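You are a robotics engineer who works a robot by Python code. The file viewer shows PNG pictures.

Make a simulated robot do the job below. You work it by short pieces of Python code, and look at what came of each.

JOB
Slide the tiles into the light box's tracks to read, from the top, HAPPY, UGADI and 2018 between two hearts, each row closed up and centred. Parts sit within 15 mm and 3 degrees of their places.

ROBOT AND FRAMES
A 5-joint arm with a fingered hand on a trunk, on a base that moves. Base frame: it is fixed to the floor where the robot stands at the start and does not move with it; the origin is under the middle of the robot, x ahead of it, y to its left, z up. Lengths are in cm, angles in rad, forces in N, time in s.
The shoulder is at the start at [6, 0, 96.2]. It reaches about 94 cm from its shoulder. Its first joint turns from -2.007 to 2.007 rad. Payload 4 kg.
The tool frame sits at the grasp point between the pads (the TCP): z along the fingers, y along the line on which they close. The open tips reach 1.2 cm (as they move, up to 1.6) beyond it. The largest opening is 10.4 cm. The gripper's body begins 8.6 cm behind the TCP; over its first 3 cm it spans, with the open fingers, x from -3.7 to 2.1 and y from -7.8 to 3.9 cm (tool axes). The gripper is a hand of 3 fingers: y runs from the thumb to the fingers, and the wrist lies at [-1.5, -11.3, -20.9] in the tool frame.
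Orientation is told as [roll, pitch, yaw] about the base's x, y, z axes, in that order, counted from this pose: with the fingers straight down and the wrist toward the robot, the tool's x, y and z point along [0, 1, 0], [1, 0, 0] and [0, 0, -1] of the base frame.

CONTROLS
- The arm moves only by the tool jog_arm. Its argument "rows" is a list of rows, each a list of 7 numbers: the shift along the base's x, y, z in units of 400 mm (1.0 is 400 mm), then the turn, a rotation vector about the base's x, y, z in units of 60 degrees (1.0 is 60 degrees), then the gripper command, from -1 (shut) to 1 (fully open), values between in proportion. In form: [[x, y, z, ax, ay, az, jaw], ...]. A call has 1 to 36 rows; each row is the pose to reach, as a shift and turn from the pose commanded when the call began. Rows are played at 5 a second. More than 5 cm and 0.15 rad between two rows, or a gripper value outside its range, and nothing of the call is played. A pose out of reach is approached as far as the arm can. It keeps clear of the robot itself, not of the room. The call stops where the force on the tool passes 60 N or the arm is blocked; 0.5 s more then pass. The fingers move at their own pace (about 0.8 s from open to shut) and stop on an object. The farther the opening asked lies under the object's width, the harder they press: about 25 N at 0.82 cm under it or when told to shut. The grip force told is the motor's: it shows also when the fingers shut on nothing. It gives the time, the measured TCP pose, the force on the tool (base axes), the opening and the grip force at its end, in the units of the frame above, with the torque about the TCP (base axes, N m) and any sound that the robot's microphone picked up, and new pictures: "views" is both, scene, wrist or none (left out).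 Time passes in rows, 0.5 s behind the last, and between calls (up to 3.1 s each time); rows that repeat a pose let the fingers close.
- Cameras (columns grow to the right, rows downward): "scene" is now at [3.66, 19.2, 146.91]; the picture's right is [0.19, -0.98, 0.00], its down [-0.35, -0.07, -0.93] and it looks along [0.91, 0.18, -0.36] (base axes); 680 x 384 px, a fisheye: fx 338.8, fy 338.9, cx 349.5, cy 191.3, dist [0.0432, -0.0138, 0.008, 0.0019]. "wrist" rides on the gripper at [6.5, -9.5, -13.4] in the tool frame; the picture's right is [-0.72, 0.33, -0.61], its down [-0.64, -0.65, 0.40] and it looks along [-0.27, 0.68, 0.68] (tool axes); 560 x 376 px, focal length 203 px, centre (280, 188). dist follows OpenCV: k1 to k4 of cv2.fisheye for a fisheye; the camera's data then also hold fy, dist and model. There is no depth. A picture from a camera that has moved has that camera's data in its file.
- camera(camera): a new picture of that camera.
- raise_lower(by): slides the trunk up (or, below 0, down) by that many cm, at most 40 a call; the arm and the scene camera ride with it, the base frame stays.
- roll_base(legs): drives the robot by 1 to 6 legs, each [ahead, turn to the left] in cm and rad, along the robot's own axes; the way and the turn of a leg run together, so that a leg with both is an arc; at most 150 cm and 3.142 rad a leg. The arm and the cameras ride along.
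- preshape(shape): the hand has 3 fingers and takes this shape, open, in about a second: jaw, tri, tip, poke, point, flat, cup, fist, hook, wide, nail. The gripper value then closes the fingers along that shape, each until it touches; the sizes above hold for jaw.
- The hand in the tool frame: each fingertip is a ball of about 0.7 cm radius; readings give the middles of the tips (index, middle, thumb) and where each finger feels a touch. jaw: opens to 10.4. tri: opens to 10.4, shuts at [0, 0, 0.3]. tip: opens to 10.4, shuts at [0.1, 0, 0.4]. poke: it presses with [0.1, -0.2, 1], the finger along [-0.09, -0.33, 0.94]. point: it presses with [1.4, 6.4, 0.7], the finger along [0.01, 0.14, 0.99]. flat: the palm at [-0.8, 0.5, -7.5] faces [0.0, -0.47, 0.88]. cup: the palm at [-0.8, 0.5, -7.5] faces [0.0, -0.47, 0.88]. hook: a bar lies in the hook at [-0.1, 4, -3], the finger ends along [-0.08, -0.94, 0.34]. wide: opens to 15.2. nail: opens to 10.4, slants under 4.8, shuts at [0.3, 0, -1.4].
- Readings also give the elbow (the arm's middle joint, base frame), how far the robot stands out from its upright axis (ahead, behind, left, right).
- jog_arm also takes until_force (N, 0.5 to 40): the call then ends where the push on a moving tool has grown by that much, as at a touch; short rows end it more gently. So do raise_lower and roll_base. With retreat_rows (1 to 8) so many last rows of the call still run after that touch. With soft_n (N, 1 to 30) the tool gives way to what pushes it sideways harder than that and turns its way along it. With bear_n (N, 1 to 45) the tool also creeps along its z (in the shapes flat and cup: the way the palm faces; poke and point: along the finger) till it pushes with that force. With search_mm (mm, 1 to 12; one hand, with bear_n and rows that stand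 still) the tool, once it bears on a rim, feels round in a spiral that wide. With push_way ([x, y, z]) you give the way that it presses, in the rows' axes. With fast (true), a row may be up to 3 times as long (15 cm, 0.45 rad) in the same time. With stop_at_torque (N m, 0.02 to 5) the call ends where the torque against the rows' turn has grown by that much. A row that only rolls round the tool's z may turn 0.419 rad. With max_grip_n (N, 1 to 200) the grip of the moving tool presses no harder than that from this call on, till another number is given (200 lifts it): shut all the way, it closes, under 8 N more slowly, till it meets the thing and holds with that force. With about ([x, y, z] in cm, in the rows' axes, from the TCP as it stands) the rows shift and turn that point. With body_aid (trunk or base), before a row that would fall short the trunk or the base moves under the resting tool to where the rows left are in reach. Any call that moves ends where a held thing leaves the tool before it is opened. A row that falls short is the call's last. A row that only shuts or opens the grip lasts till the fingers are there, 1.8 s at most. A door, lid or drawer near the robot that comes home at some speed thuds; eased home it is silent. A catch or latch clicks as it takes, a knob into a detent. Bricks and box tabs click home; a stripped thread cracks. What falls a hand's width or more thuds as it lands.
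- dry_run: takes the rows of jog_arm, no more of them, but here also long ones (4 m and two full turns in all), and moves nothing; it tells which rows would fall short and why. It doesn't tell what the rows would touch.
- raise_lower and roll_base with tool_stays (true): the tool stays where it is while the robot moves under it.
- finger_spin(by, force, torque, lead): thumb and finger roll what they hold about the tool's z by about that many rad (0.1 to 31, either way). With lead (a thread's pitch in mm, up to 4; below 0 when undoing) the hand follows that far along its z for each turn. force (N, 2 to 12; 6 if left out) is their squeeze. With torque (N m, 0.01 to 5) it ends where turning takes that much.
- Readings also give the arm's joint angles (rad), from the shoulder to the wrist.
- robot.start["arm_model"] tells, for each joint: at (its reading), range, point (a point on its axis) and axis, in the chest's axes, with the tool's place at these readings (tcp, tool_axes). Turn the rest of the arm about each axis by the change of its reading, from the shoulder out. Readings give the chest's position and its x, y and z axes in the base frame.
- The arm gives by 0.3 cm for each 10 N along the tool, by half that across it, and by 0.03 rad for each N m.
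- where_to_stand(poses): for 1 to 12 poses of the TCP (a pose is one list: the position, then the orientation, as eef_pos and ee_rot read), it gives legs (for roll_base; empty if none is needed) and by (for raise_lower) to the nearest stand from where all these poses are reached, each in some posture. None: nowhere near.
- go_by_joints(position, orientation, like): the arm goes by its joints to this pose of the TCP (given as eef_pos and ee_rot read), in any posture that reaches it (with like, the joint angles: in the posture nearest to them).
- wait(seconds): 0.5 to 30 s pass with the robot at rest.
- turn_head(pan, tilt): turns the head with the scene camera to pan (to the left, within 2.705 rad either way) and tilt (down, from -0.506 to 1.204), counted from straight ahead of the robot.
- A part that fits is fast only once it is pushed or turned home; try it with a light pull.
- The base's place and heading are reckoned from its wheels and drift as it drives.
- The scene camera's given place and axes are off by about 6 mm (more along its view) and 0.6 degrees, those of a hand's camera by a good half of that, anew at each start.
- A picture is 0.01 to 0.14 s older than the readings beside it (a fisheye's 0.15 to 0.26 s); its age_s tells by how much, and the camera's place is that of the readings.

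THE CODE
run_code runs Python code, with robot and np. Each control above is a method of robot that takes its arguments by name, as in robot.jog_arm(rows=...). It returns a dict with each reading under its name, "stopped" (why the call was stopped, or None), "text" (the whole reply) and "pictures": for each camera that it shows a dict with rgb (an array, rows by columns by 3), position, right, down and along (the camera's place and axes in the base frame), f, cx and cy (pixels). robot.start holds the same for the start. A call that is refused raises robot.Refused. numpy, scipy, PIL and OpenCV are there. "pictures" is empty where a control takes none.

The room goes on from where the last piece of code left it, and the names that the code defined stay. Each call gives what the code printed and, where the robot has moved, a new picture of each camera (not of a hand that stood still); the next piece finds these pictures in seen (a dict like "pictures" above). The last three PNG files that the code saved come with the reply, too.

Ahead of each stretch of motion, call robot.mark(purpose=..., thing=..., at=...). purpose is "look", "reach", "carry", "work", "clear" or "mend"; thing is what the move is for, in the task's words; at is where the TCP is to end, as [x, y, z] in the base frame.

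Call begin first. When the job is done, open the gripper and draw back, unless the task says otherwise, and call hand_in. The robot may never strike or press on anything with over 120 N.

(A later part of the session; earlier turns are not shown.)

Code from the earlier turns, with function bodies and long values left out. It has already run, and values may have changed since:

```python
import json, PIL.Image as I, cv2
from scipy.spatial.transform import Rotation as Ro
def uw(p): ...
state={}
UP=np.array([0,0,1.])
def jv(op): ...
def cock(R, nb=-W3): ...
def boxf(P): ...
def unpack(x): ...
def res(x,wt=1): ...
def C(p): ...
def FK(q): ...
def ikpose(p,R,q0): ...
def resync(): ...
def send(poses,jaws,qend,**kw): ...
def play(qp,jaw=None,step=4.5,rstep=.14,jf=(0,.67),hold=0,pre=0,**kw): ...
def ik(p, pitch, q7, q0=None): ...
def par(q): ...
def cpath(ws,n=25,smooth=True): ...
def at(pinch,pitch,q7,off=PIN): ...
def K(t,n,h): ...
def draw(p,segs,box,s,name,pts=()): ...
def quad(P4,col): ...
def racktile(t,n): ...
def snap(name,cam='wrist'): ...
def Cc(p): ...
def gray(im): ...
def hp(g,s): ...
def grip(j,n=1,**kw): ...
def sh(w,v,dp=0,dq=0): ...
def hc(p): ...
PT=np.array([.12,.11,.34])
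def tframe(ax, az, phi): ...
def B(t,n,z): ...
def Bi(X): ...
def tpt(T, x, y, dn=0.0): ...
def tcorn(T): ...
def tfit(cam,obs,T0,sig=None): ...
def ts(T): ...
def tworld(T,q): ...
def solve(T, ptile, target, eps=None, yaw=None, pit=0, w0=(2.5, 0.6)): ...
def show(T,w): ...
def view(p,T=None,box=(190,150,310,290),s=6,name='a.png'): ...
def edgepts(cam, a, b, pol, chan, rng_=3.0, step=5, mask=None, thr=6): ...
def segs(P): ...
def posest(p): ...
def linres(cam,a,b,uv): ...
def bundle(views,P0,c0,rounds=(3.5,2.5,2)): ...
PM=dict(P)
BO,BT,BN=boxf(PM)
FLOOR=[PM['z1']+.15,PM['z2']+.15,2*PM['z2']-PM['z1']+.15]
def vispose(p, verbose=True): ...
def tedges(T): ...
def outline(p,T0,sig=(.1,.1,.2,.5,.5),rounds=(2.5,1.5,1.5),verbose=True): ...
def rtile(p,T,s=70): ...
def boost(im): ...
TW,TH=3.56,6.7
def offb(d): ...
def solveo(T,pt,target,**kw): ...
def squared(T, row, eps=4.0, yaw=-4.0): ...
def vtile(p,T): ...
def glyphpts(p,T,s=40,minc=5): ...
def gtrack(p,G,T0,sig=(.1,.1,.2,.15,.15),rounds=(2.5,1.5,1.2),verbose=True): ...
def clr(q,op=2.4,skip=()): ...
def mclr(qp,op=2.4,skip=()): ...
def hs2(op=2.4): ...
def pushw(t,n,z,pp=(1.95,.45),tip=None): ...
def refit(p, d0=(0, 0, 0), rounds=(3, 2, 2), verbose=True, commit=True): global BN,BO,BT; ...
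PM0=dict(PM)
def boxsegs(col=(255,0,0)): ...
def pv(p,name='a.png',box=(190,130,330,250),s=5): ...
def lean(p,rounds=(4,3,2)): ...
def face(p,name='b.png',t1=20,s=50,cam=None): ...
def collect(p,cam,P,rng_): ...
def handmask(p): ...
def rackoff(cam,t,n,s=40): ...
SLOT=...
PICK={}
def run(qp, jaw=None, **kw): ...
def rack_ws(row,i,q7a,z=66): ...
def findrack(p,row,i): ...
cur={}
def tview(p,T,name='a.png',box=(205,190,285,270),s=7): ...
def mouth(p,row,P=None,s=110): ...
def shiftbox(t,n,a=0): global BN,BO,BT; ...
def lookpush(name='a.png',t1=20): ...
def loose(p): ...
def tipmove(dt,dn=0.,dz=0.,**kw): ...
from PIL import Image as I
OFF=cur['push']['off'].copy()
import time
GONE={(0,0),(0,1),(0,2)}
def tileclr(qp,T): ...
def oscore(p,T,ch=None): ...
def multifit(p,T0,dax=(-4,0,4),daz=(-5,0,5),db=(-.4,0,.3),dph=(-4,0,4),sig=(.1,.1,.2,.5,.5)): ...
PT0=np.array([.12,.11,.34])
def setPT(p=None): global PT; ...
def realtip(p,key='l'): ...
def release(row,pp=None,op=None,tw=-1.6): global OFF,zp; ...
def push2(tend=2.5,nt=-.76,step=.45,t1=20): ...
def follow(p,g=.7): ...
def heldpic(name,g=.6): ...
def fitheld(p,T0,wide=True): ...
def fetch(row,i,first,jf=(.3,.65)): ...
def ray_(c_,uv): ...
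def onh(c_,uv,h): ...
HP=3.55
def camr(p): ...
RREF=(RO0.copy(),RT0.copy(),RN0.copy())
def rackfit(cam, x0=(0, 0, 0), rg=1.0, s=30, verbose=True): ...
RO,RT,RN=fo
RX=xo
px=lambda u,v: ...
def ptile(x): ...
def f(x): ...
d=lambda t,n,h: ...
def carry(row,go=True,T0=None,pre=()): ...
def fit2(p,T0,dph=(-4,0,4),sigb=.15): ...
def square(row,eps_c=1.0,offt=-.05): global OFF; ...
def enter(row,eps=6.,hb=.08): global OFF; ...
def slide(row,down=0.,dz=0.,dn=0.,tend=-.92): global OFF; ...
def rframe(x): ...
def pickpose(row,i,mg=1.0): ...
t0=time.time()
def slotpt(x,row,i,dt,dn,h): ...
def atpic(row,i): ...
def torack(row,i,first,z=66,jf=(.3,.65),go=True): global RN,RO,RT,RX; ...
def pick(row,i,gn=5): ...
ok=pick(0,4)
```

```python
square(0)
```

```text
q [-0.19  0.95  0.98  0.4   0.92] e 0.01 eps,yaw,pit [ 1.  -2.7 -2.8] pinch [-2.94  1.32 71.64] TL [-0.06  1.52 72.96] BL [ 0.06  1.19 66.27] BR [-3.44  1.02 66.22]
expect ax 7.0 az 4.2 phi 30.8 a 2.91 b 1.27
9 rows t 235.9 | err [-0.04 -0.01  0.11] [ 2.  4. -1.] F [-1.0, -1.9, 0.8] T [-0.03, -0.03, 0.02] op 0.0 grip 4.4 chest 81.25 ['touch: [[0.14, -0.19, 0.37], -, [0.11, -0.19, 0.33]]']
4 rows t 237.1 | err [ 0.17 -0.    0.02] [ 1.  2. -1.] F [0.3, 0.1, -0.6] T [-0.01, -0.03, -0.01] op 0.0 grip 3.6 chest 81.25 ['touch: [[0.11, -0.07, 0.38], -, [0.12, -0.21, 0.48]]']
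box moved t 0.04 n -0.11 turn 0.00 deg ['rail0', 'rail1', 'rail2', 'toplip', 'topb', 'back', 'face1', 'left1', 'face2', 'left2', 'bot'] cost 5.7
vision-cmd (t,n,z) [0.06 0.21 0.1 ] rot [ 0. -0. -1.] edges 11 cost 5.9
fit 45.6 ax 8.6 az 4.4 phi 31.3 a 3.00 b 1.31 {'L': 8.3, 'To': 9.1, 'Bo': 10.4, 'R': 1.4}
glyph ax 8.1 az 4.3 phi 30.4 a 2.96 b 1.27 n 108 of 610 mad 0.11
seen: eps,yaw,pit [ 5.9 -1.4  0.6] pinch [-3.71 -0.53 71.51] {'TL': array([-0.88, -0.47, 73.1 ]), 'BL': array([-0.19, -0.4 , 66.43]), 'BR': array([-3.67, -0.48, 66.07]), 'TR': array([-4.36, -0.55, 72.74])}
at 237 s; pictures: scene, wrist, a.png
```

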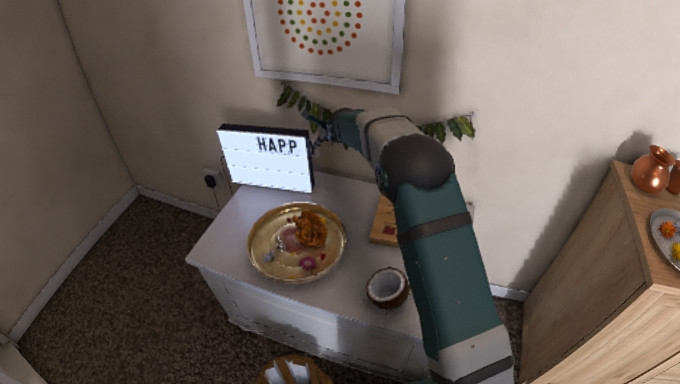

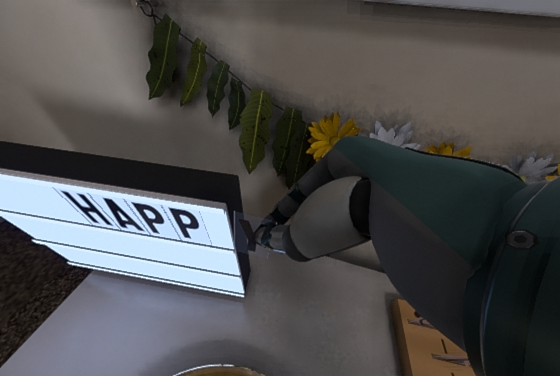

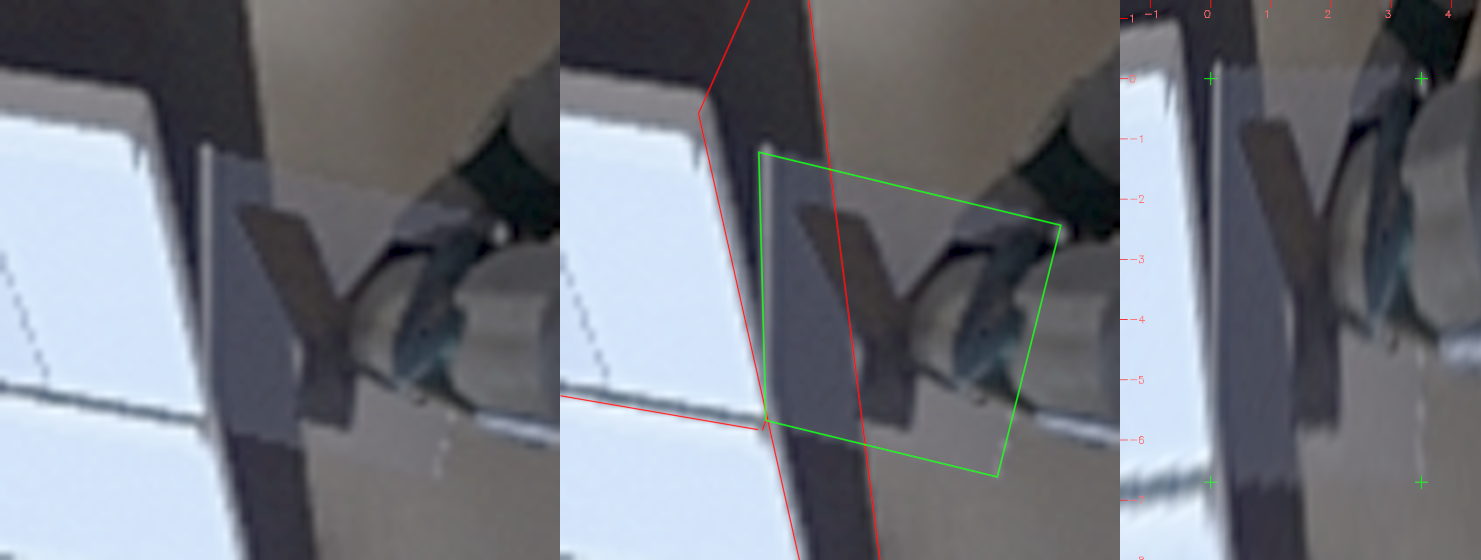

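```python
enter(0)
```

```text
q [-0.19  0.89  1.14  0.26  0.92] e 0.01 eps,yaw,pit [ 6.  -1.5  0. ] pinch [-3.15 -0.07 70.85] TL [-0.32  0.01 72.44] BL [ 0.38  0.01 65.78] BR [-3.1  -0.08 65.41]
5 rows t 238.4 | err [ 0.04 -0.11  0.01] [-4.  1.  3.] F [0.2, 0.3, 0.6] T [-0.01, -0.02, 0.0] op 0.0 grip 4.3 chest 81.25 ['touch: [[0.11, -0.13, 0.38], -, [0.09, -0.22, 0.44]]']
box moved t -0.11 n 0.03 turn 0.07 deg ['rail0', 'rail1', 'rail2', 'toplip', 'topb', 'back', 'face1', 'left1', 'face2', 'left2', 'bot'] cost 7.0
vision-cmd (t,n,z) [0.05 0.11 0.08] rot [-2.  0.  3.] edges 11 cost 7.3
fit 39.1 ax 9.5 az 5.3 phi 30.5 a 2.94 b 1.29 {'L': 2.9, 'To': 8.9, 'Bo': 10.4, 'R': 2.0}
glyph ax 9.7 az 5.8 phi 29.6 a 2.95 b 1.30 n 96 of 610 mad 0.15
free seen: eps,yaw,pit [ 5.9 -1.4  0.1] pinch [-3.05  0.03 70.93] {'TL': array([-0.22,  0.1 , 72.52]), 'BL': array([ 0.47,  0.11, 65.85]), 'BR': array([-3.01,  0.03, 65.5 ]), 'TR': array([-3.7 ,  0.02, 72.16])}
seen: eps,yaw,pit [ 6.7  0.3 -0.3] pinch [-3.05  0.03 70.93] {'TL': array([-0.27,  0.03, 72.56]), 'BL': array([ 0.51, -0.01, 65.91]), 'BR': array([-2.97,  0.  , 65.5 ]), 'TR': array([-3.75,  0.04, 72.15])}
bottom edge over floor at the mouth 0.13 (free 0.09)
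at 238 s; pictures: scene, wrist, a.png, b.png
```

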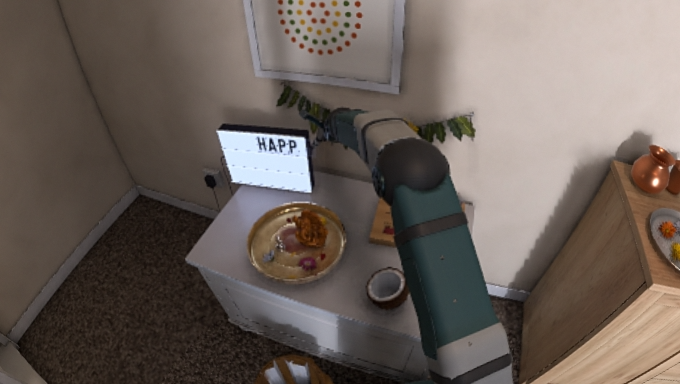

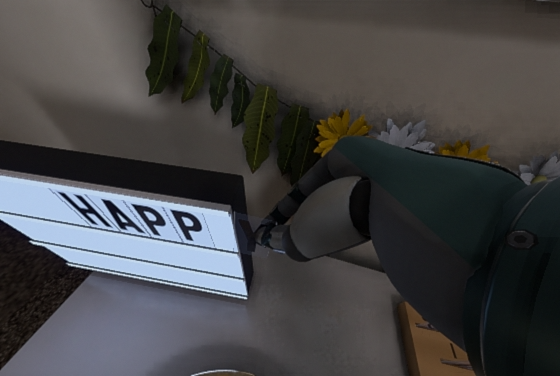

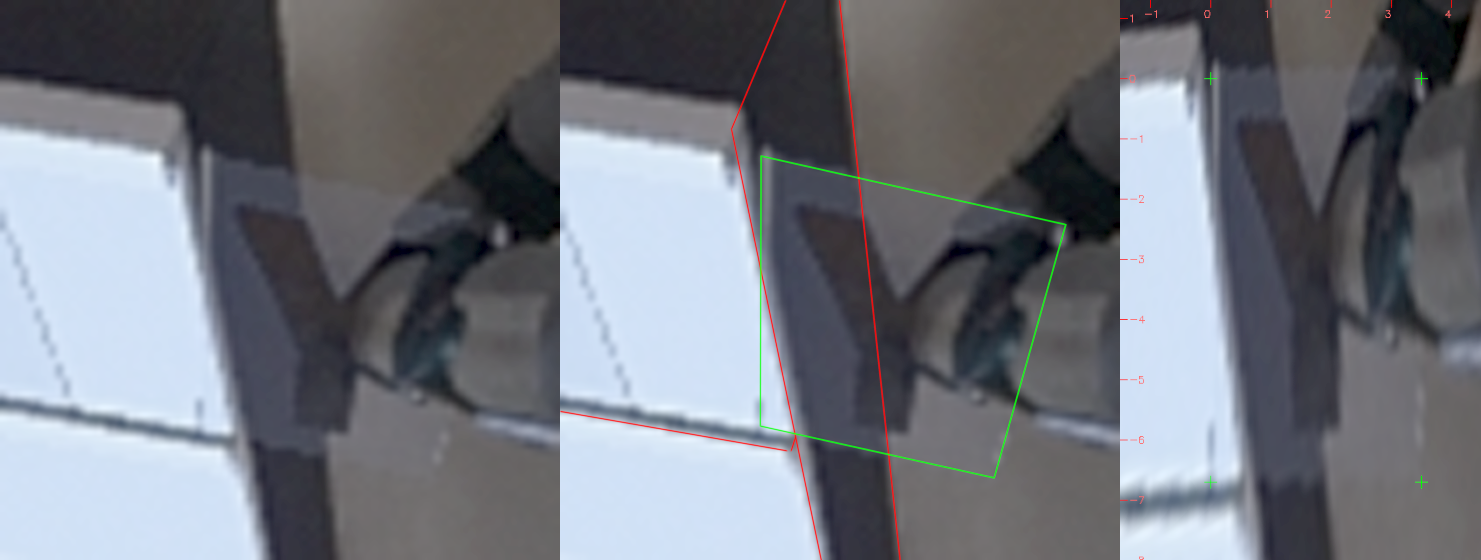

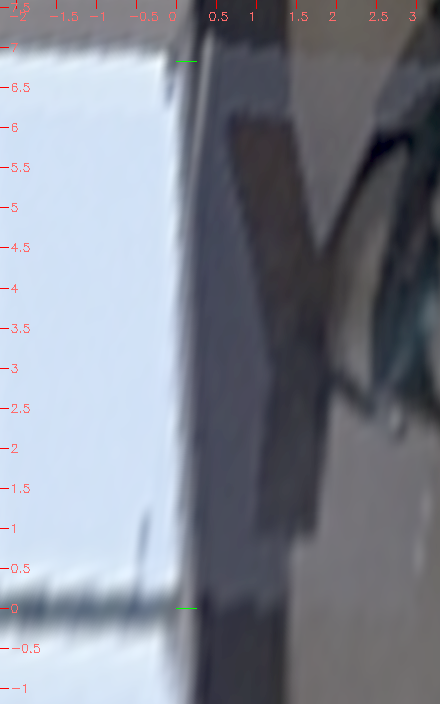

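```python
def slide(row,down=0.,dz=-.02,dn=0.,tend=-.95):
    global OFF
    p=cur['seat'];T=cur['T'];OFF=p['off']+(.11-p['off']@BN)*.6*BN+.04*UP;F=FLOOR[row]+dz;ws=[]
    t0=(tworld(T,state['qc'])[2]+offb(OFF))[0]
    if abs(down)>.03 or abs(dn)>.03: ws.append(sh(par(state['qc']),-down*UP+dn*BN))
    for t,n,eps,g in [(t0+.5,.06+dn,5.3,.04),(-1.8,.0+dn/2,3.4,.05),(tend,-.02,2.8,.05)]:
        e=np.radians(eps);z=F+g+(TH-T[4])/np.cos(e)+t*np.tan(e);ws.append(solveo(T,PT,(t,n,z),eps=eps))
    show(T,ws[-1])
    r=play(cpath(ws),step=.36,rstep=.03,until_force=2.5,hold=1)
    p=heldpic('in',.5)
    print('free',end=' ');vtile(p,T);tview(p,T);I.fromarray(mouth(p,row,s=80)).save('b.png')
slide(0,down=.05)
```

```text
q [-0.22  0.94  1.03  0.34  0.85] e 0.01 eps,yaw,pit [2.8 2.5 0. ] pinch [-1.   -0.13 70.99] TL [ 1.92 -0.25 72.43] BL [ 2.24 -0.25 65.73] BR [-1.25 -0.1  65.56]
9 rows t 240.6 | err [-0.01 -0.09  0.24] [ 5. -2. -7.] F [0.0, -0.7, 0.0] T [0.03, 0.01, 0.02] op 0.0 grip 3.8 chest 81.25 ['touch: [[-0.05, 0.0, 0.3], -, [0.11, -0.27, 0.36]]']
box moved t 1.63 n -0.48 turn -1.86 deg ['rail0', 'rail1', 'rail2', 'toplip', 'topb', 'back', 'face1', 'left1', 'face2', 'left2', 'bot'] cost 7.9
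vision-cmd (t,n,z) [-0.36  0.36  0.38] rot [-4.  3.  6.] edges 8 cost 23.4
free seen: eps,yaw,pit [ 2.5  3.7 -0. ] pinch [-2.17  0.51 71.37] {'TL': array([ 0.74,  0.31, 72.79]), 'BL': array([ 1.04,  0.31, 66.09]), 'BR': array([-2.45,  0.54, 65.94]), 'TR': array([-2.75,  0.54, 72.63])}
at 241 s; pictures: scene, wrist, a.png, b.png
```

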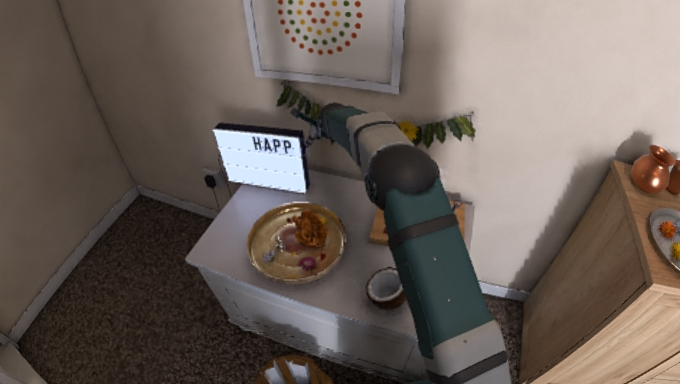

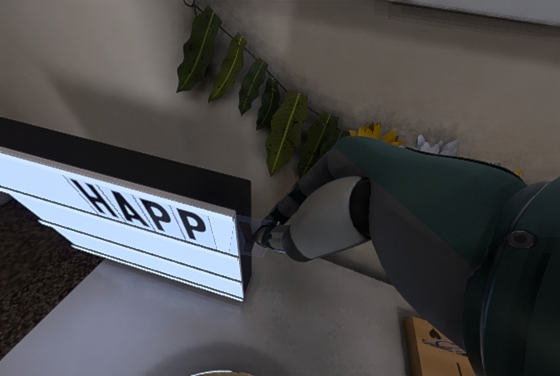

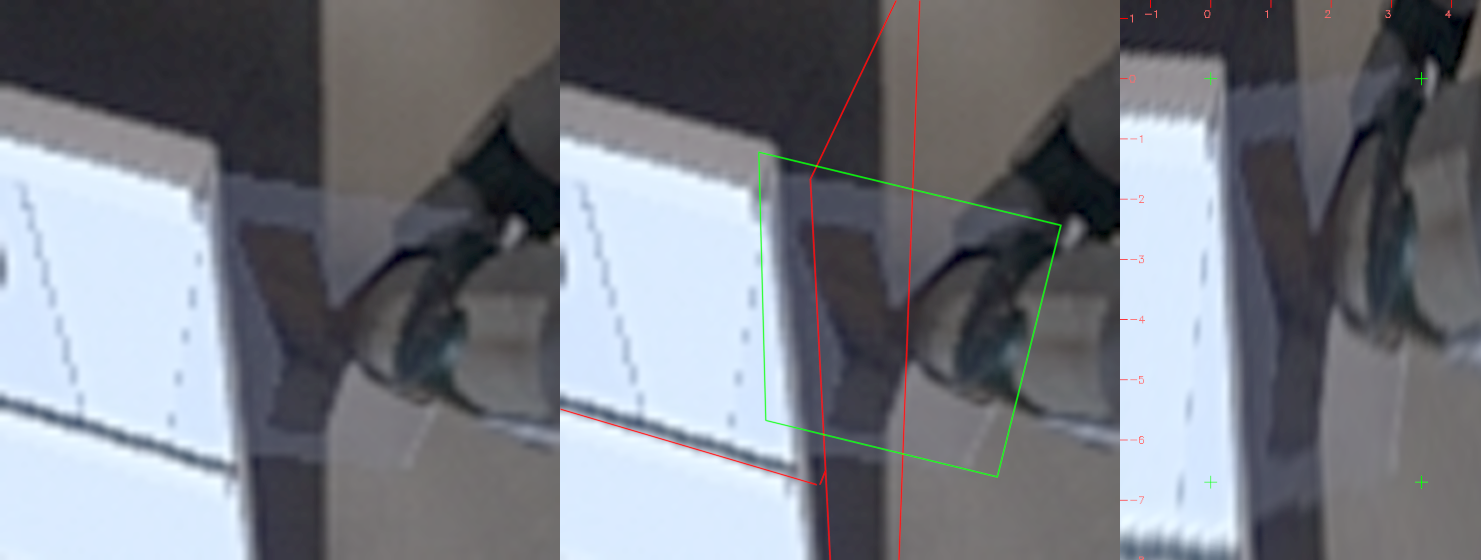

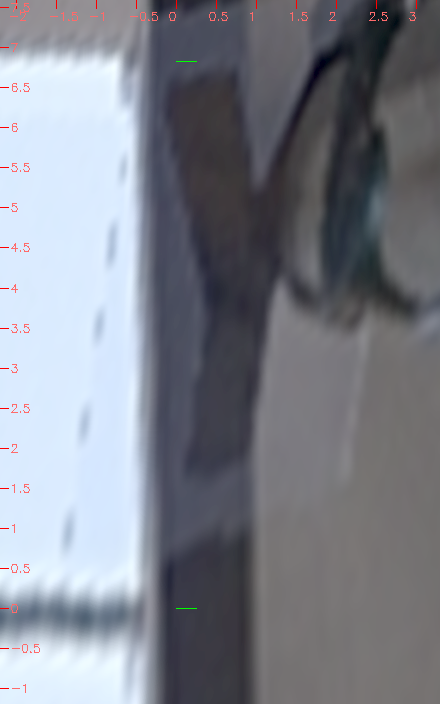

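```python
p=cur['in'];follow(p,1.);follow(p,1.);vispose(p)
O0_,t0_,n0_=boxf(PM0);print('box from start: t %.2f n %.2f turn %.2f'%((BO-O0_)@t0_,(BO-O0_)@n0_,np.degrees(PM['ba']-PM0['ba'])))
T=cur['T']
To=multifit(p,T+np.radians([6,0,-2,0,0]),dax=(-3,3,8),daz=(-2,2),db=(0,),dph=(-3,3))
vtile(p,T);vtile(p,To);tview(p,To);I.fromarray(mouth(p,0,s=80)).save('b.png')
sc=robot.camera(camera='scene')['pictures']['scene'];I.fromarray(boost(cv2.resize(sc['rgb'][100:240,170:370],None,fx=5,fy=5,interpolation=cv2.INTER_CUBIC))).save('s.png')
```

```text
box moved t 0.81 n -0.26 turn -0.93 deg ['rail0', 'rail1', 'rail2', 'toplip', 'topb', 'back', 'face1', 'left1', 'face2', 'left2', 'bot'] cost 7.5
box moved t -0.00 n -0.00 turn 0.00 deg ['rail0', 'rail1', 'rail2', 'toplip', 'topb', 'back', 'face1', 'left1', 'face2', 'left2', 'bot'] cost 7.6
vision-cmd (t,n,z) [-0.03  0.15  0.21] rot [ 4. -3. -5.] edges 11 cost 7.5
box from start: t 1.86 n -0.68 turn -2.93
23.8 ax 17.1 az 9.4 phi 24.8 a 2.78 b 1.29 {'L': 7.7, 'To': 7.4, 'Bo': 7.5, 'R': 1.2}
23.8 ax 17.3 az 9.4 phi 24.8 a 2.78 b 1.30 {'L': 7.7, 'To': 7.4, 'Bo': 7.5, 'R': 1.2}
23.7 ax 17.1 az 9.4 phi 24.8 a 2.78 b 1.29 {'L': 7.7, 'To': 7.4, 'Bo': 7.5, 'R': 1.1}
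23.7 ax 17.2 az 9.4 phi 24.8 a 2.78 b 1.29 {'L': 7.6, 'To': 7.4, 'Bo': 7.5, 'R': 1.2}
seen: eps,yaw,pit [ 3.1  4.  -0.1] pinch [-2.64  0.6  71.2 ] {'TL': array([ 0.26,  0.39, 72.65]), 'BL': array([ 0.62,  0.38, 65.96]), 'BR': array([-2.87,  0.62, 65.77]), 'TR': array([-3.23,  0.64, 72.46])}
seen: eps,yaw,pit [ 9.  13.9 -1.2] pinch [-2.64  0.6  71.2 ] {'TL': array([-0.18, -0.04, 72.92]), 'BL': array([ 0.87, -0.18, 66.3 ]), 'BR': array([-2.48,  0.65, 65.75]), 'TR': array([-3.53,  0.8 , 72.37])}
at 241 s; pictures: a.png, b.png, s.png
```

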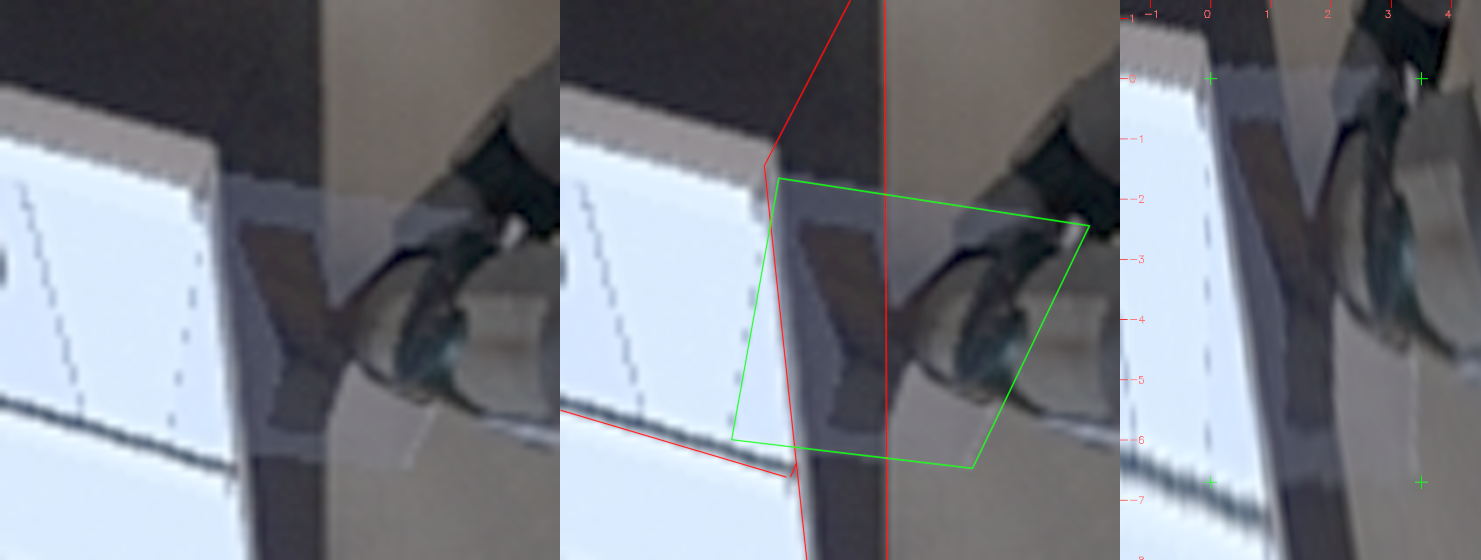

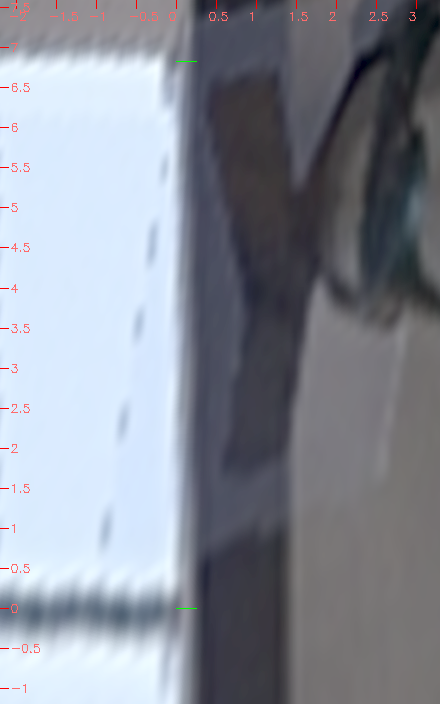

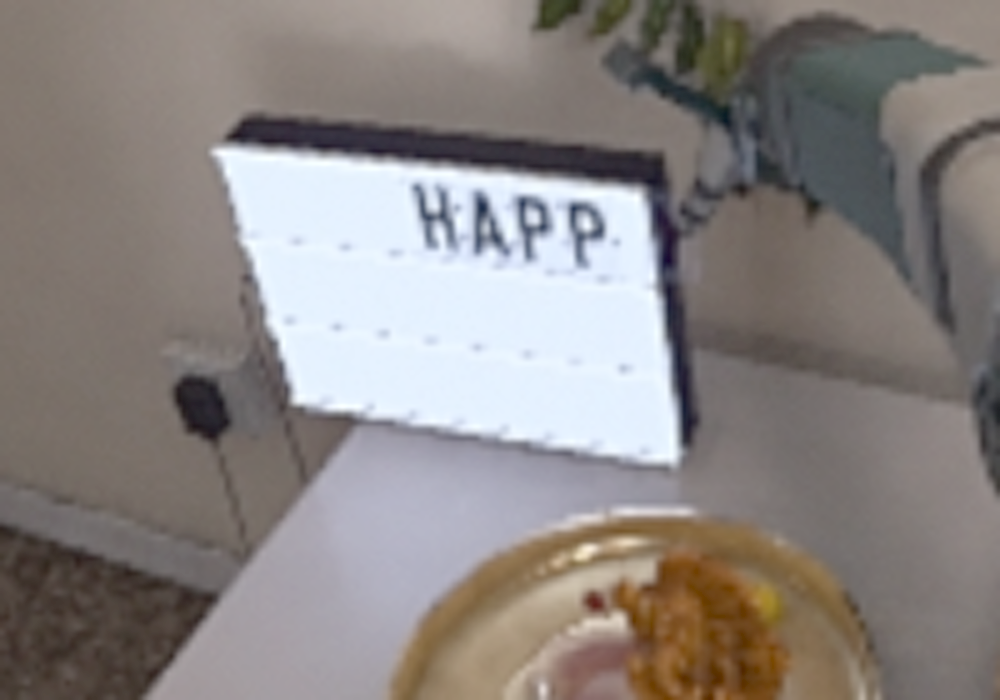

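```python
OFF=p['off'].copy();T=cur['T']
w1=sh(par(state['qc']),-.35*BT-.3*BN)
wE=solveo(T,tpt(T,0,TH),(-.1,-.55,FLOOR[0]+.6),eps=5.5)
show(T,wE)
robot.mark(purpose='mend',thing='tile Y, enter it anew',at=[float(x) for x in B(-.9,-.1,FLOOR[0]+5.5)])
r=play(cpath([w1,wE]),step=.5)
p=heldpic('entry')
To=multifit(p,T+np.radians([1,0,-2,0,0]),dax=(-2,3),daz=(-2,2),db=(0,),dph=(-3,0,3))
cur['T']=T=fit2(p,To,dph=(0,));vtile(p,T);tview(p,T)
```

```text
q [-0.21  0.88  1.16  0.25  0.9 ] e 0.01 eps,yaw,pit [5.5 2.  0. ] pinch [-3.55 -0.59 71.21] TL [-0.71 -0.7  72.77] BL [-0.07 -0.7  66.11] BR [-3.55 -0.58 65.77]
4 rows t 241.9 | err [ 0.   -0.18  0.11] [ 3.  1. -4.] F [0.3, -0.1, 0.7] T [0.05, 0.01, -0.01] op 0.0 grip 4.3 chest 81.25 ['touch: [[0.07, 0.0, 0.4], -, [0.08, -0.19, 0.4]]']
box moved t -0.01 n -0.00 turn -0.09 deg ['rail0', 'rail1', 'rail2', 'toplip', 'topb', 'back', 'face1', 'left1', 'face2', 'left2', 'bot'] cost 5.7
vision-cmd (t,n,z) [-0.12  0.16  0.09] rot [ 2. -1. -4.] edges 11 cost 5.7
24.2 ax 11.3 az 6.4 phi 32.4 a 2.91 b 1.34 {'L': 4.0, 'To': 9.5, 'Bo': 10.7}
24.1 ax 11.4 az 6.4 phi 32.1 a 2.91 b 1.34 {'L': 4.0, 'To': 9.5, 'Bo': 10.6}
23.8 ax 12.4 az 6.9 phi 29.7 a 2.90 b 1.32 {'L': 3.3, 'To': 8.9, 'Bo': 9.6, 'R': 2.0}
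23.8 ax 12.4 az 6.9 phi 29.7 a 2.90 b 1.32 {'L': 3.3, 'To': 8.9, 'Bo': 9.6, 'R': 2.0}
fit 35.3 ax 13.3 az 7.4 phi 28.7 a 2.89 b 1.34 {'L': 2.9, 'To': 8.8, 'Bo': 9.5, 'R': 0.6}
glyph ax 11.2 az 6.2 phi 29.1 a 2.95 b 1.23 n 105 of 610 mad 0.14
seen: eps,yaw,pit [ 7.5  6.4 -0.3] pinch [-3.67 -0.43 71.29] {'TL': array([-0.96, -0.74, 72.95]), 'BL': array([-0.08, -0.78, 66.31]), 'BR': array([-3.53, -0.39, 65.85]), 'TR': array([-4.41, -0.36, 72.49])}
at 242 s; pictures: scene, wrist, a.png
```

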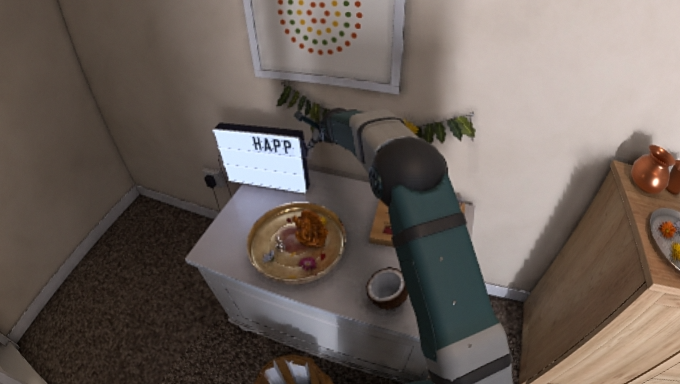

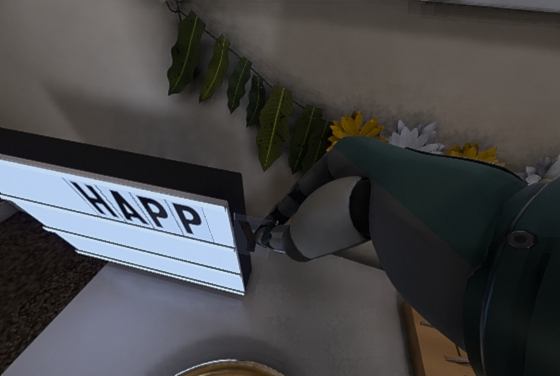

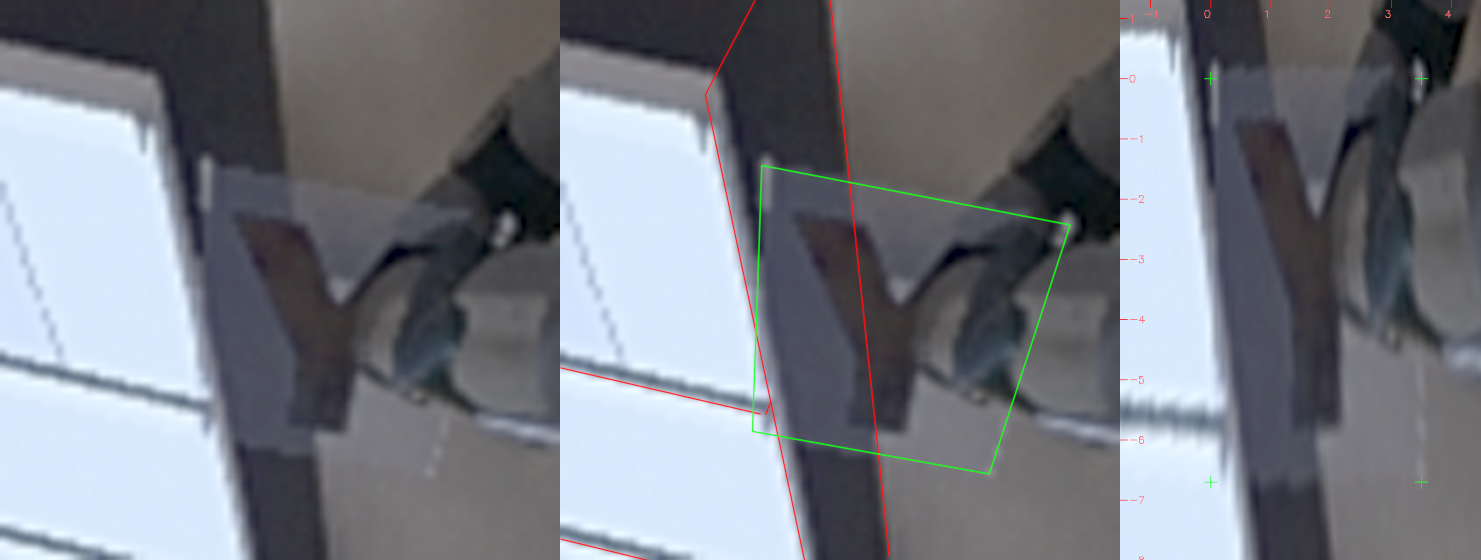

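```python
def square(row,eps_c=1.0,offt=-.05,pre=(),key='presq'):
    global OFF
    p=cur[key];T=cur['T'].copy();OFF=p['off']+(offt-p['off']@BT)*BT;w0=pre[-1] if len(pre) else par(state['qc'])
    a,c_,pn=tworld(T,ik(w0[:3],*w0[3:])[0]);bl=c_['BL']+offb(OFF)
    Cpt=B(0,bl[1],bl[2])-OFF;T2=T.copy()
    for _ in range(3):
        w=at(Cpt,w0[3],w0[4],tpt(T2,0,TH));a=tworld(T2,ik(w[:3],*w[3:])[0])[0];T2[2]+=a[0]-np.radians(eps_c)
    ws=[at(Cpt,w0[3],w0[4],tpt(T+(T2-T)*f,0,TH)) for f in np.linspace(0,1,7)];show(T2,ws[-1])
    T3=T2.copy();T3[2]-=np.radians(4);print('expect',ts(T3))
    wE=solveo(T3,tpt(T3,0,TH),(-.35,-.6,FLOOR[row]+.75),eps=6)
    robot.mark(purpose='work',thing="square the tile against the light box's side",at=[float(x) for x in ws[-1][:3]])
    r=play(cpath(list(pre)+ws,8),step=.6)
    robot.mark(purpose='carry',thing='tile into its track',at=[float(x) for x in B(-.9,-.1,FLOOR[row]+5.5)])
    r=play(cpath([sh(ws[-1],-.75*BT-.3*BN),wE]),step=1.1)
    p=heldpic('entry')
    cur['T']=T=fit2(p,T3);vtile(p,T);tview(p,T)
OFF=p['off'].copy()
w1=solveo(T,tpt(T,0,TH),(-.75,-.4,FLOOR[0]+.6),yaw=3);w2=solveo(T,tpt(T,0,TH),(-.7,.9,FLOOR[0]+.6),yaw=-3.5);show(T,w1);show(T,w2)
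print(mclr(cpath([w1,w2]),.2))
square(0,pre=[w1,w2],key='entry')
```

```text
q [-0.2   0.85  1.23  0.18  0.98] e 0.01 eps,yaw,pit [11.2  3.   0. ] pinch [-4.53 -0.4  70.98] TL [-1.92 -0.56 72.8 ] BL [-0.62 -0.56 66.23] BR [-4.05 -0.37 65.55]
q [-0.19  0.86  1.26  0.09  1.13] e 0.01 eps,yaw,pit [18.4 -3.5  0. ] pinch [-5.05  0.56 70.45] TL [-2.68  0.74 72.59] BL [-0.57  0.74 66.23] BR [-3.89  0.53 65.13]
{'box': (2.9, 'thumb'), 'wall': (3.4, 'i3'), 'idol': (12.1, 't3'), 'plate': (17.4, 'thumb'), 'table': (18.8, 'thumb'), 'coco': (26.8, 'wr')}
q [-0.21  0.89  1.18  0.15  1.13] e 0.01 eps,yaw,pit [ 1.  -2.1 -1.1] pinch [-2.96  0.74 71.59] TL [-0.06  0.87 72.92] BL [ 0.06  0.75 66.23] BR [-3.44  0.62 66.17]
expect ax 12.3 az 6.8 phi 42.3 a 2.92 b 1.28
11 rows t 244.3 | err [ 0.11 -0.08  0.09] [ 3.  2. -5.] F [0.6, -0.1, 0.7] T [-0.02, -0.01, 0.01] op 0.0 grip 4.2 chest 81.25 ['touch: [[0.15, 0.0, 0.44], -, [0.14, -0.17, 0.39]]']
3 rows t 245.3 | err [ 0.05 -0.    0.02] [ 3. -0. -3.] F [-0.4, 0.0, 0.0] T [0.03, -0.02, -0.03] op 0.0 grip 3.7 chest 81.25 ['touch: [[0.1, -0.04, 0.4], -, [0.14, -0.22, 0.37]]']
box moved t 0.08 n 0.03 turn 0.07 deg ['rail0', 'rail1', 'rail2', 'toplip', 'topb', 'back', 'face1', 'left1', 'face2', 'left2', 'bot'] cost 5.5
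vision-cmd (t,n,z) [-0.07  0.05  0.06] rot [ 4. -2. -4.] edges 11 cost 5.6
fit 41.0 ax 10.2 az 5.3 phi 42.8 a 3.08 b 1.26 {'L': 4.9, 'To': 10.1, 'Bo': 9.1, 'R': 1.0}
glyph ax 12.2 az 7.4 phi 40.4 a 2.95 b 1.31 n 93 of 610 mad 0.20
seen: eps,yaw,pit [ 7.  -3.6 -0.4] pinch [-3.88 -0.84 71.52] {'TL': array([-1.05, -0.64, 73.16]), 'BL': array([-0.24, -0.69, 66.51]), 'BR': array([-3.7 , -0.91, 66.09]), 'TR': array([-4.52, -0.86, 72.74])}
at 245 s; pictures: scene, wrist, a.png
```

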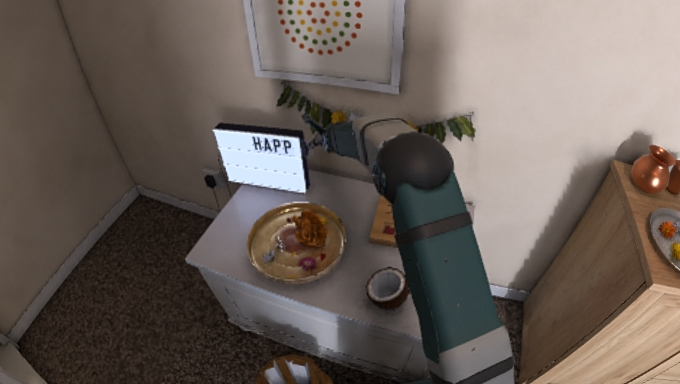

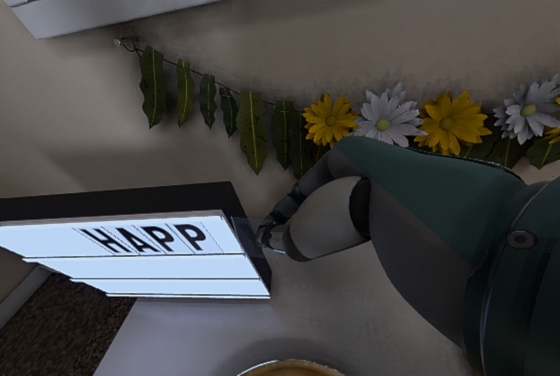

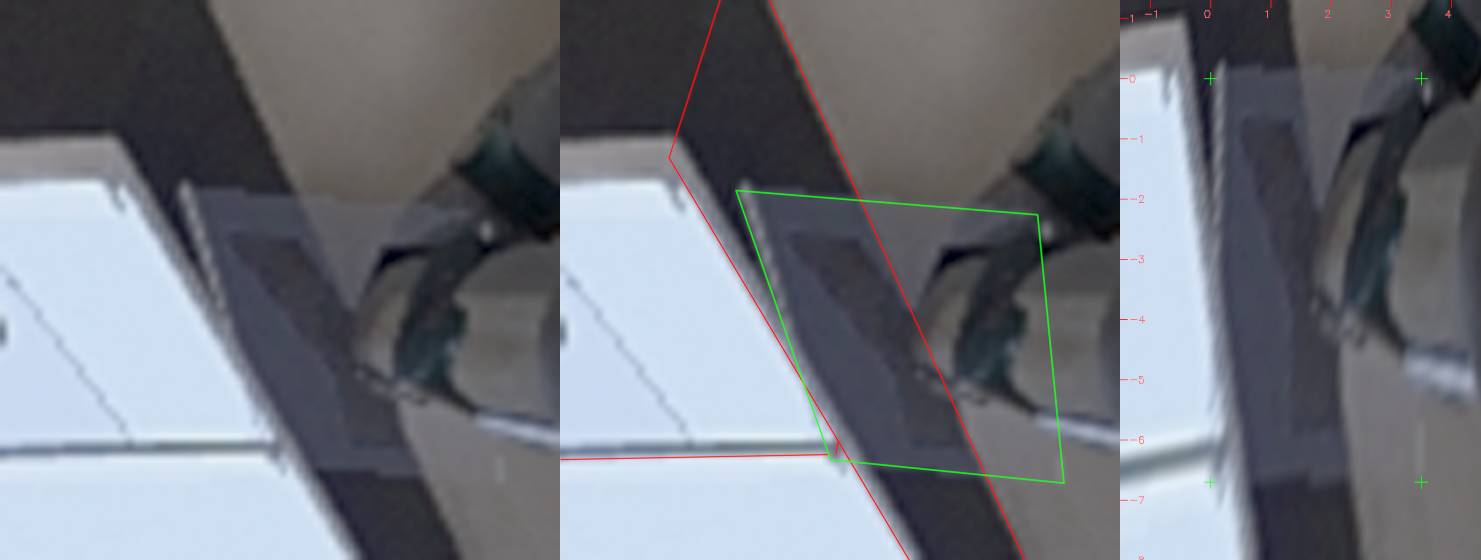

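```python
cur['T']=T=(T+np.array([np.radians(11.5),np.radians(6.6),np.radians(41.5),2.97,1.29]))/2
enter(0,hb=-.03)
```

```text
q [-0.21  0.9   1.15  0.2   1.  ] e 0.01 eps,yaw,pit [ 6.   2.4 -0. ] pinch [-2.97  0.23 70.78] TL [-0.18  0.1  72.37] BL [ 0.52  0.1  65.7 ] BR [-2.96  0.25 65.34]
6 rows t 246.9 | err [-0.03 -0.13 -0.05] [ 1. -2. -3.] F [0.3, 0.6, 0.3] T [-0.01, 0.02, 0.03] op 0.0 grip 4.4 chest 81.25 ['touch: [[0.09, -0.06, 0.35], -, [0.09, -0.22, 0.37]]']
box moved t 0.04 n 0.02 turn 0.01 deg ['rail0', 'rail1', 'rail2', 'toplip', 'topb', 'back', 'face1', 'left1', 'face2', 'left2', 'bot'] cost 6.7
vision-cmd (t,n,z) [-0.08  0.14  0.05] rot [ 2. -1. -3.] edges 11 cost 6.7
fit 42.6 ax 11.3 az 6.3 phi 41.5 a 3.00 b 1.30 {'L': 6.6, 'To': 9.9, 'Bo': 9.7, 'R': 0.7}
glyph ax 11.6 az 6.8 phi 40.1 a 2.95 b 1.29 n 98 of 610 mad 0.19
free seen: eps,yaw,pit [6.1 2.3 0. ] pinch [-3.07  0.36 70.83] {'TL': array([-0.29,  0.25, 72.42]), 'BL': array([ 0.43,  0.25, 65.76]), 'BR': array([-3.05,  0.39, 65.39]), 'TR': array([-3.76,  0.38, 72.05])}
seen: eps,yaw,pit [0.5 1.8 0.1] pinch [-3.07  0.36 70.83] {'TL': array([-0.11,  0.27, 72.15]), 'BL': array([-0.05,  0.28, 65.45]), 'BR': array([-3.55,  0.39, 65.42]), 'TR': array([-3.61,  0.38, 72.12])}
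bottom edge over floor at the mouth -0.27 (free -0.01)
at 247 s; pictures: scene, wrist, a.png, b.png
```

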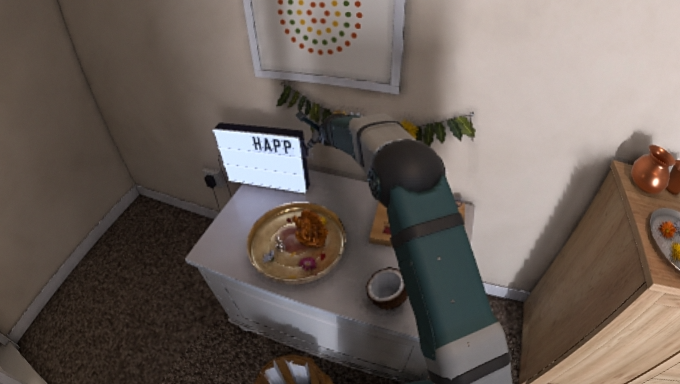

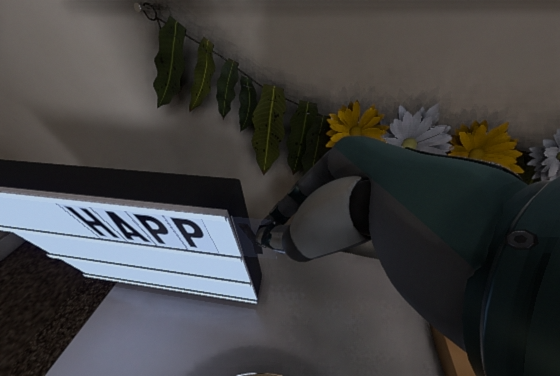

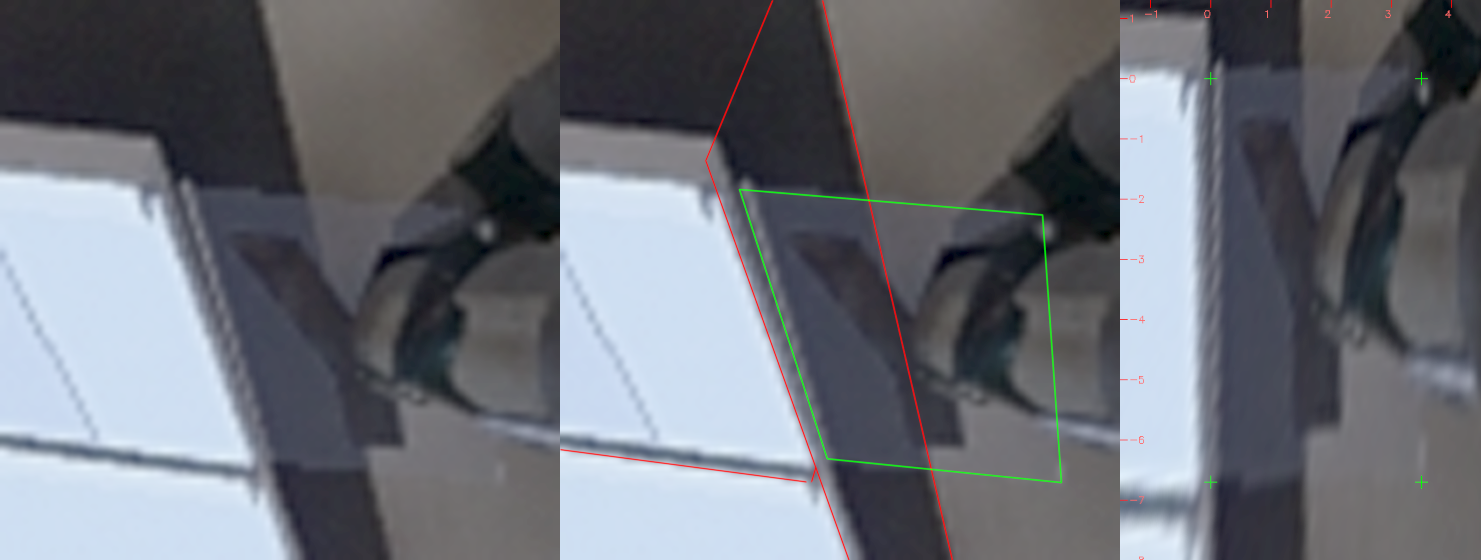

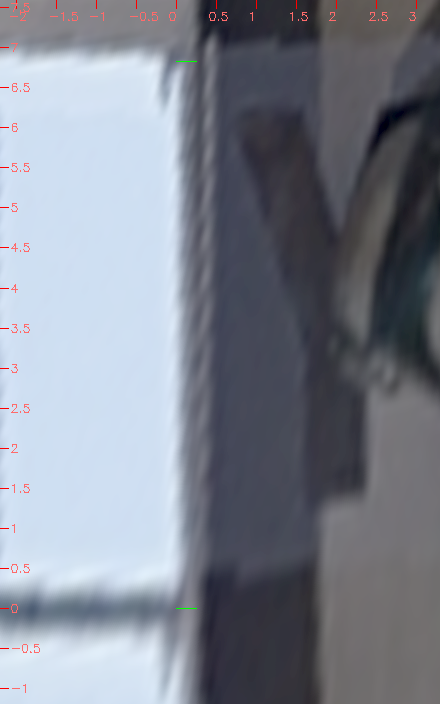

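```python
def enter(row,eps=6.,hb=-.03,pre=(),key='entry'):
    global OFF
    p=cur[key];T=cur['T'];OFF=p['off']+(.11-p['off']@BN)*.7*BN-.05*UP;F=FLOOR[row]
    wA=solveo(T,tpt(T,0,TH),(.42,-.6,F+.6),eps=eps);wB=solveo(T,tpt(T,0,TH),(.44,.07,F+.55),eps=eps)
    pn=tworld(T,ik(wB[:3],*wB[3:])[0])[2]+offb(OFF)
    if pn[1]<.04: wB=sh(wB,(.04-pn[1])*BN)
    wC=sh(wB,-(.55-hb)*UP);show(T,wC)
    r=play(cpath(list(pre)+[wA,wB,wC]),step=.5)
    p=heldpic('seat',.4)
    Tg=fit2(p,T+np.radians([0,0,-1,0,0]),dph=(-3,0),sigb=.05);print('free',end=' ');a0,c0=vtile(p,T);a,c_=vtile(p,Tg);cur['Ts']=Tg
    hh=lambda a,c_:c_['BL'][2]-c_['BL'][0]*np.tan(np.radians(a[0]))-F
    cur['h']=(hh(a,c_),hh(a0,c0));print('bottom edge over floor at the mouth %.2f (free %.2f)'%cur['h']);tview(p,Tg);I.fromarray(mouth(p,row,s=80)).save('b.png')
cur['T']=cur['Ts'].copy();T=cur['T'];print(ts(T));OFF=cur['seat']['off'].copy()
pre=[sh(par(state['qc']),-.3*BT-.3*BN+.2*UP),solveo(T,tpt(T,0,TH),(-.3,-.65,FLOOR[0]+.5),eps=4)]
enter(0,pre=pre,key='seat')
```

```text
ax 11.4 az 6.5 phi 40.8 a 2.98 b 1.29
q [-0.21  0.88  1.23  0.09  1.11] e 0.01 eps,yaw,pit [ 6.  -1.7  0. ] pinch [-2.99 -0.08 70.75] TL [-0.17  0.01 72.35] BL [ 0.53  0.01 65.69] BR [-2.95 -0.09 65.32]
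9 rows t 249.0 | err [ 0.09 -0.1   0.05] [-2.  1.  0.] F [-1.0, -0.9, 1.7] T [0.0, 0.01, 0.05] op 0.0 grip 3.6 chest 81.25 ['touch: [[0.07, 0.0, 0.36], -, [0.05, -0.21, 0.41]]']
box moved t 0.02 n 0.03 turn 0.00 deg ['rail0', 'rail1', 'rail2', 'toplip', 'topb', 'back', 'face1', 'left1', 'face2', 'left2', 'bot'] cost 6.4
vision-cmd (t,n,z) [-0.06  0.18  0.11] rot [-4. -1.  1.] edges 11 cost 6.6
fit 39.8 ax 11.9 az 8.8 phi 39.0 a 2.97 b 1.31 {'L': 6.8, 'To': 8.4, 'Bo': 9.0, 'R': 0.3}
glyph ax 12.7 az 9.7 phi 37.7 a 2.95 b 1.30 n 89 of 610 mad 0.08
free seen: eps,yaw,pit [ 5.9 -1.7  0.2] pinch [-3.06  0.1  70.87] {'TL': array([-0.23,  0.18, 72.46]), 'BL': array([ 0.45,  0.2 , 65.79]), 'BR': array([-3.03,  0.09, 65.44]), 'TR': array([-3.71,  0.08, 72.1 ])}
seen: eps,yaw,pit [ 8.6  0.6 -1.3] pinch [-3.06  0.1  70.87] {'TL': array([-0.32,  0.1 , 72.6 ]), 'BL': array([ 0.68, -0.06, 65.98]), 'BR': array([-2.79, -0.03, 65.45]), 'TR': array([-3.78,  0.13, 72.08])}
bottom edge over floor at the mouth 0.15 (free 0.03)
at 249 s; pictures: scene, wrist, a.png, b.png
```

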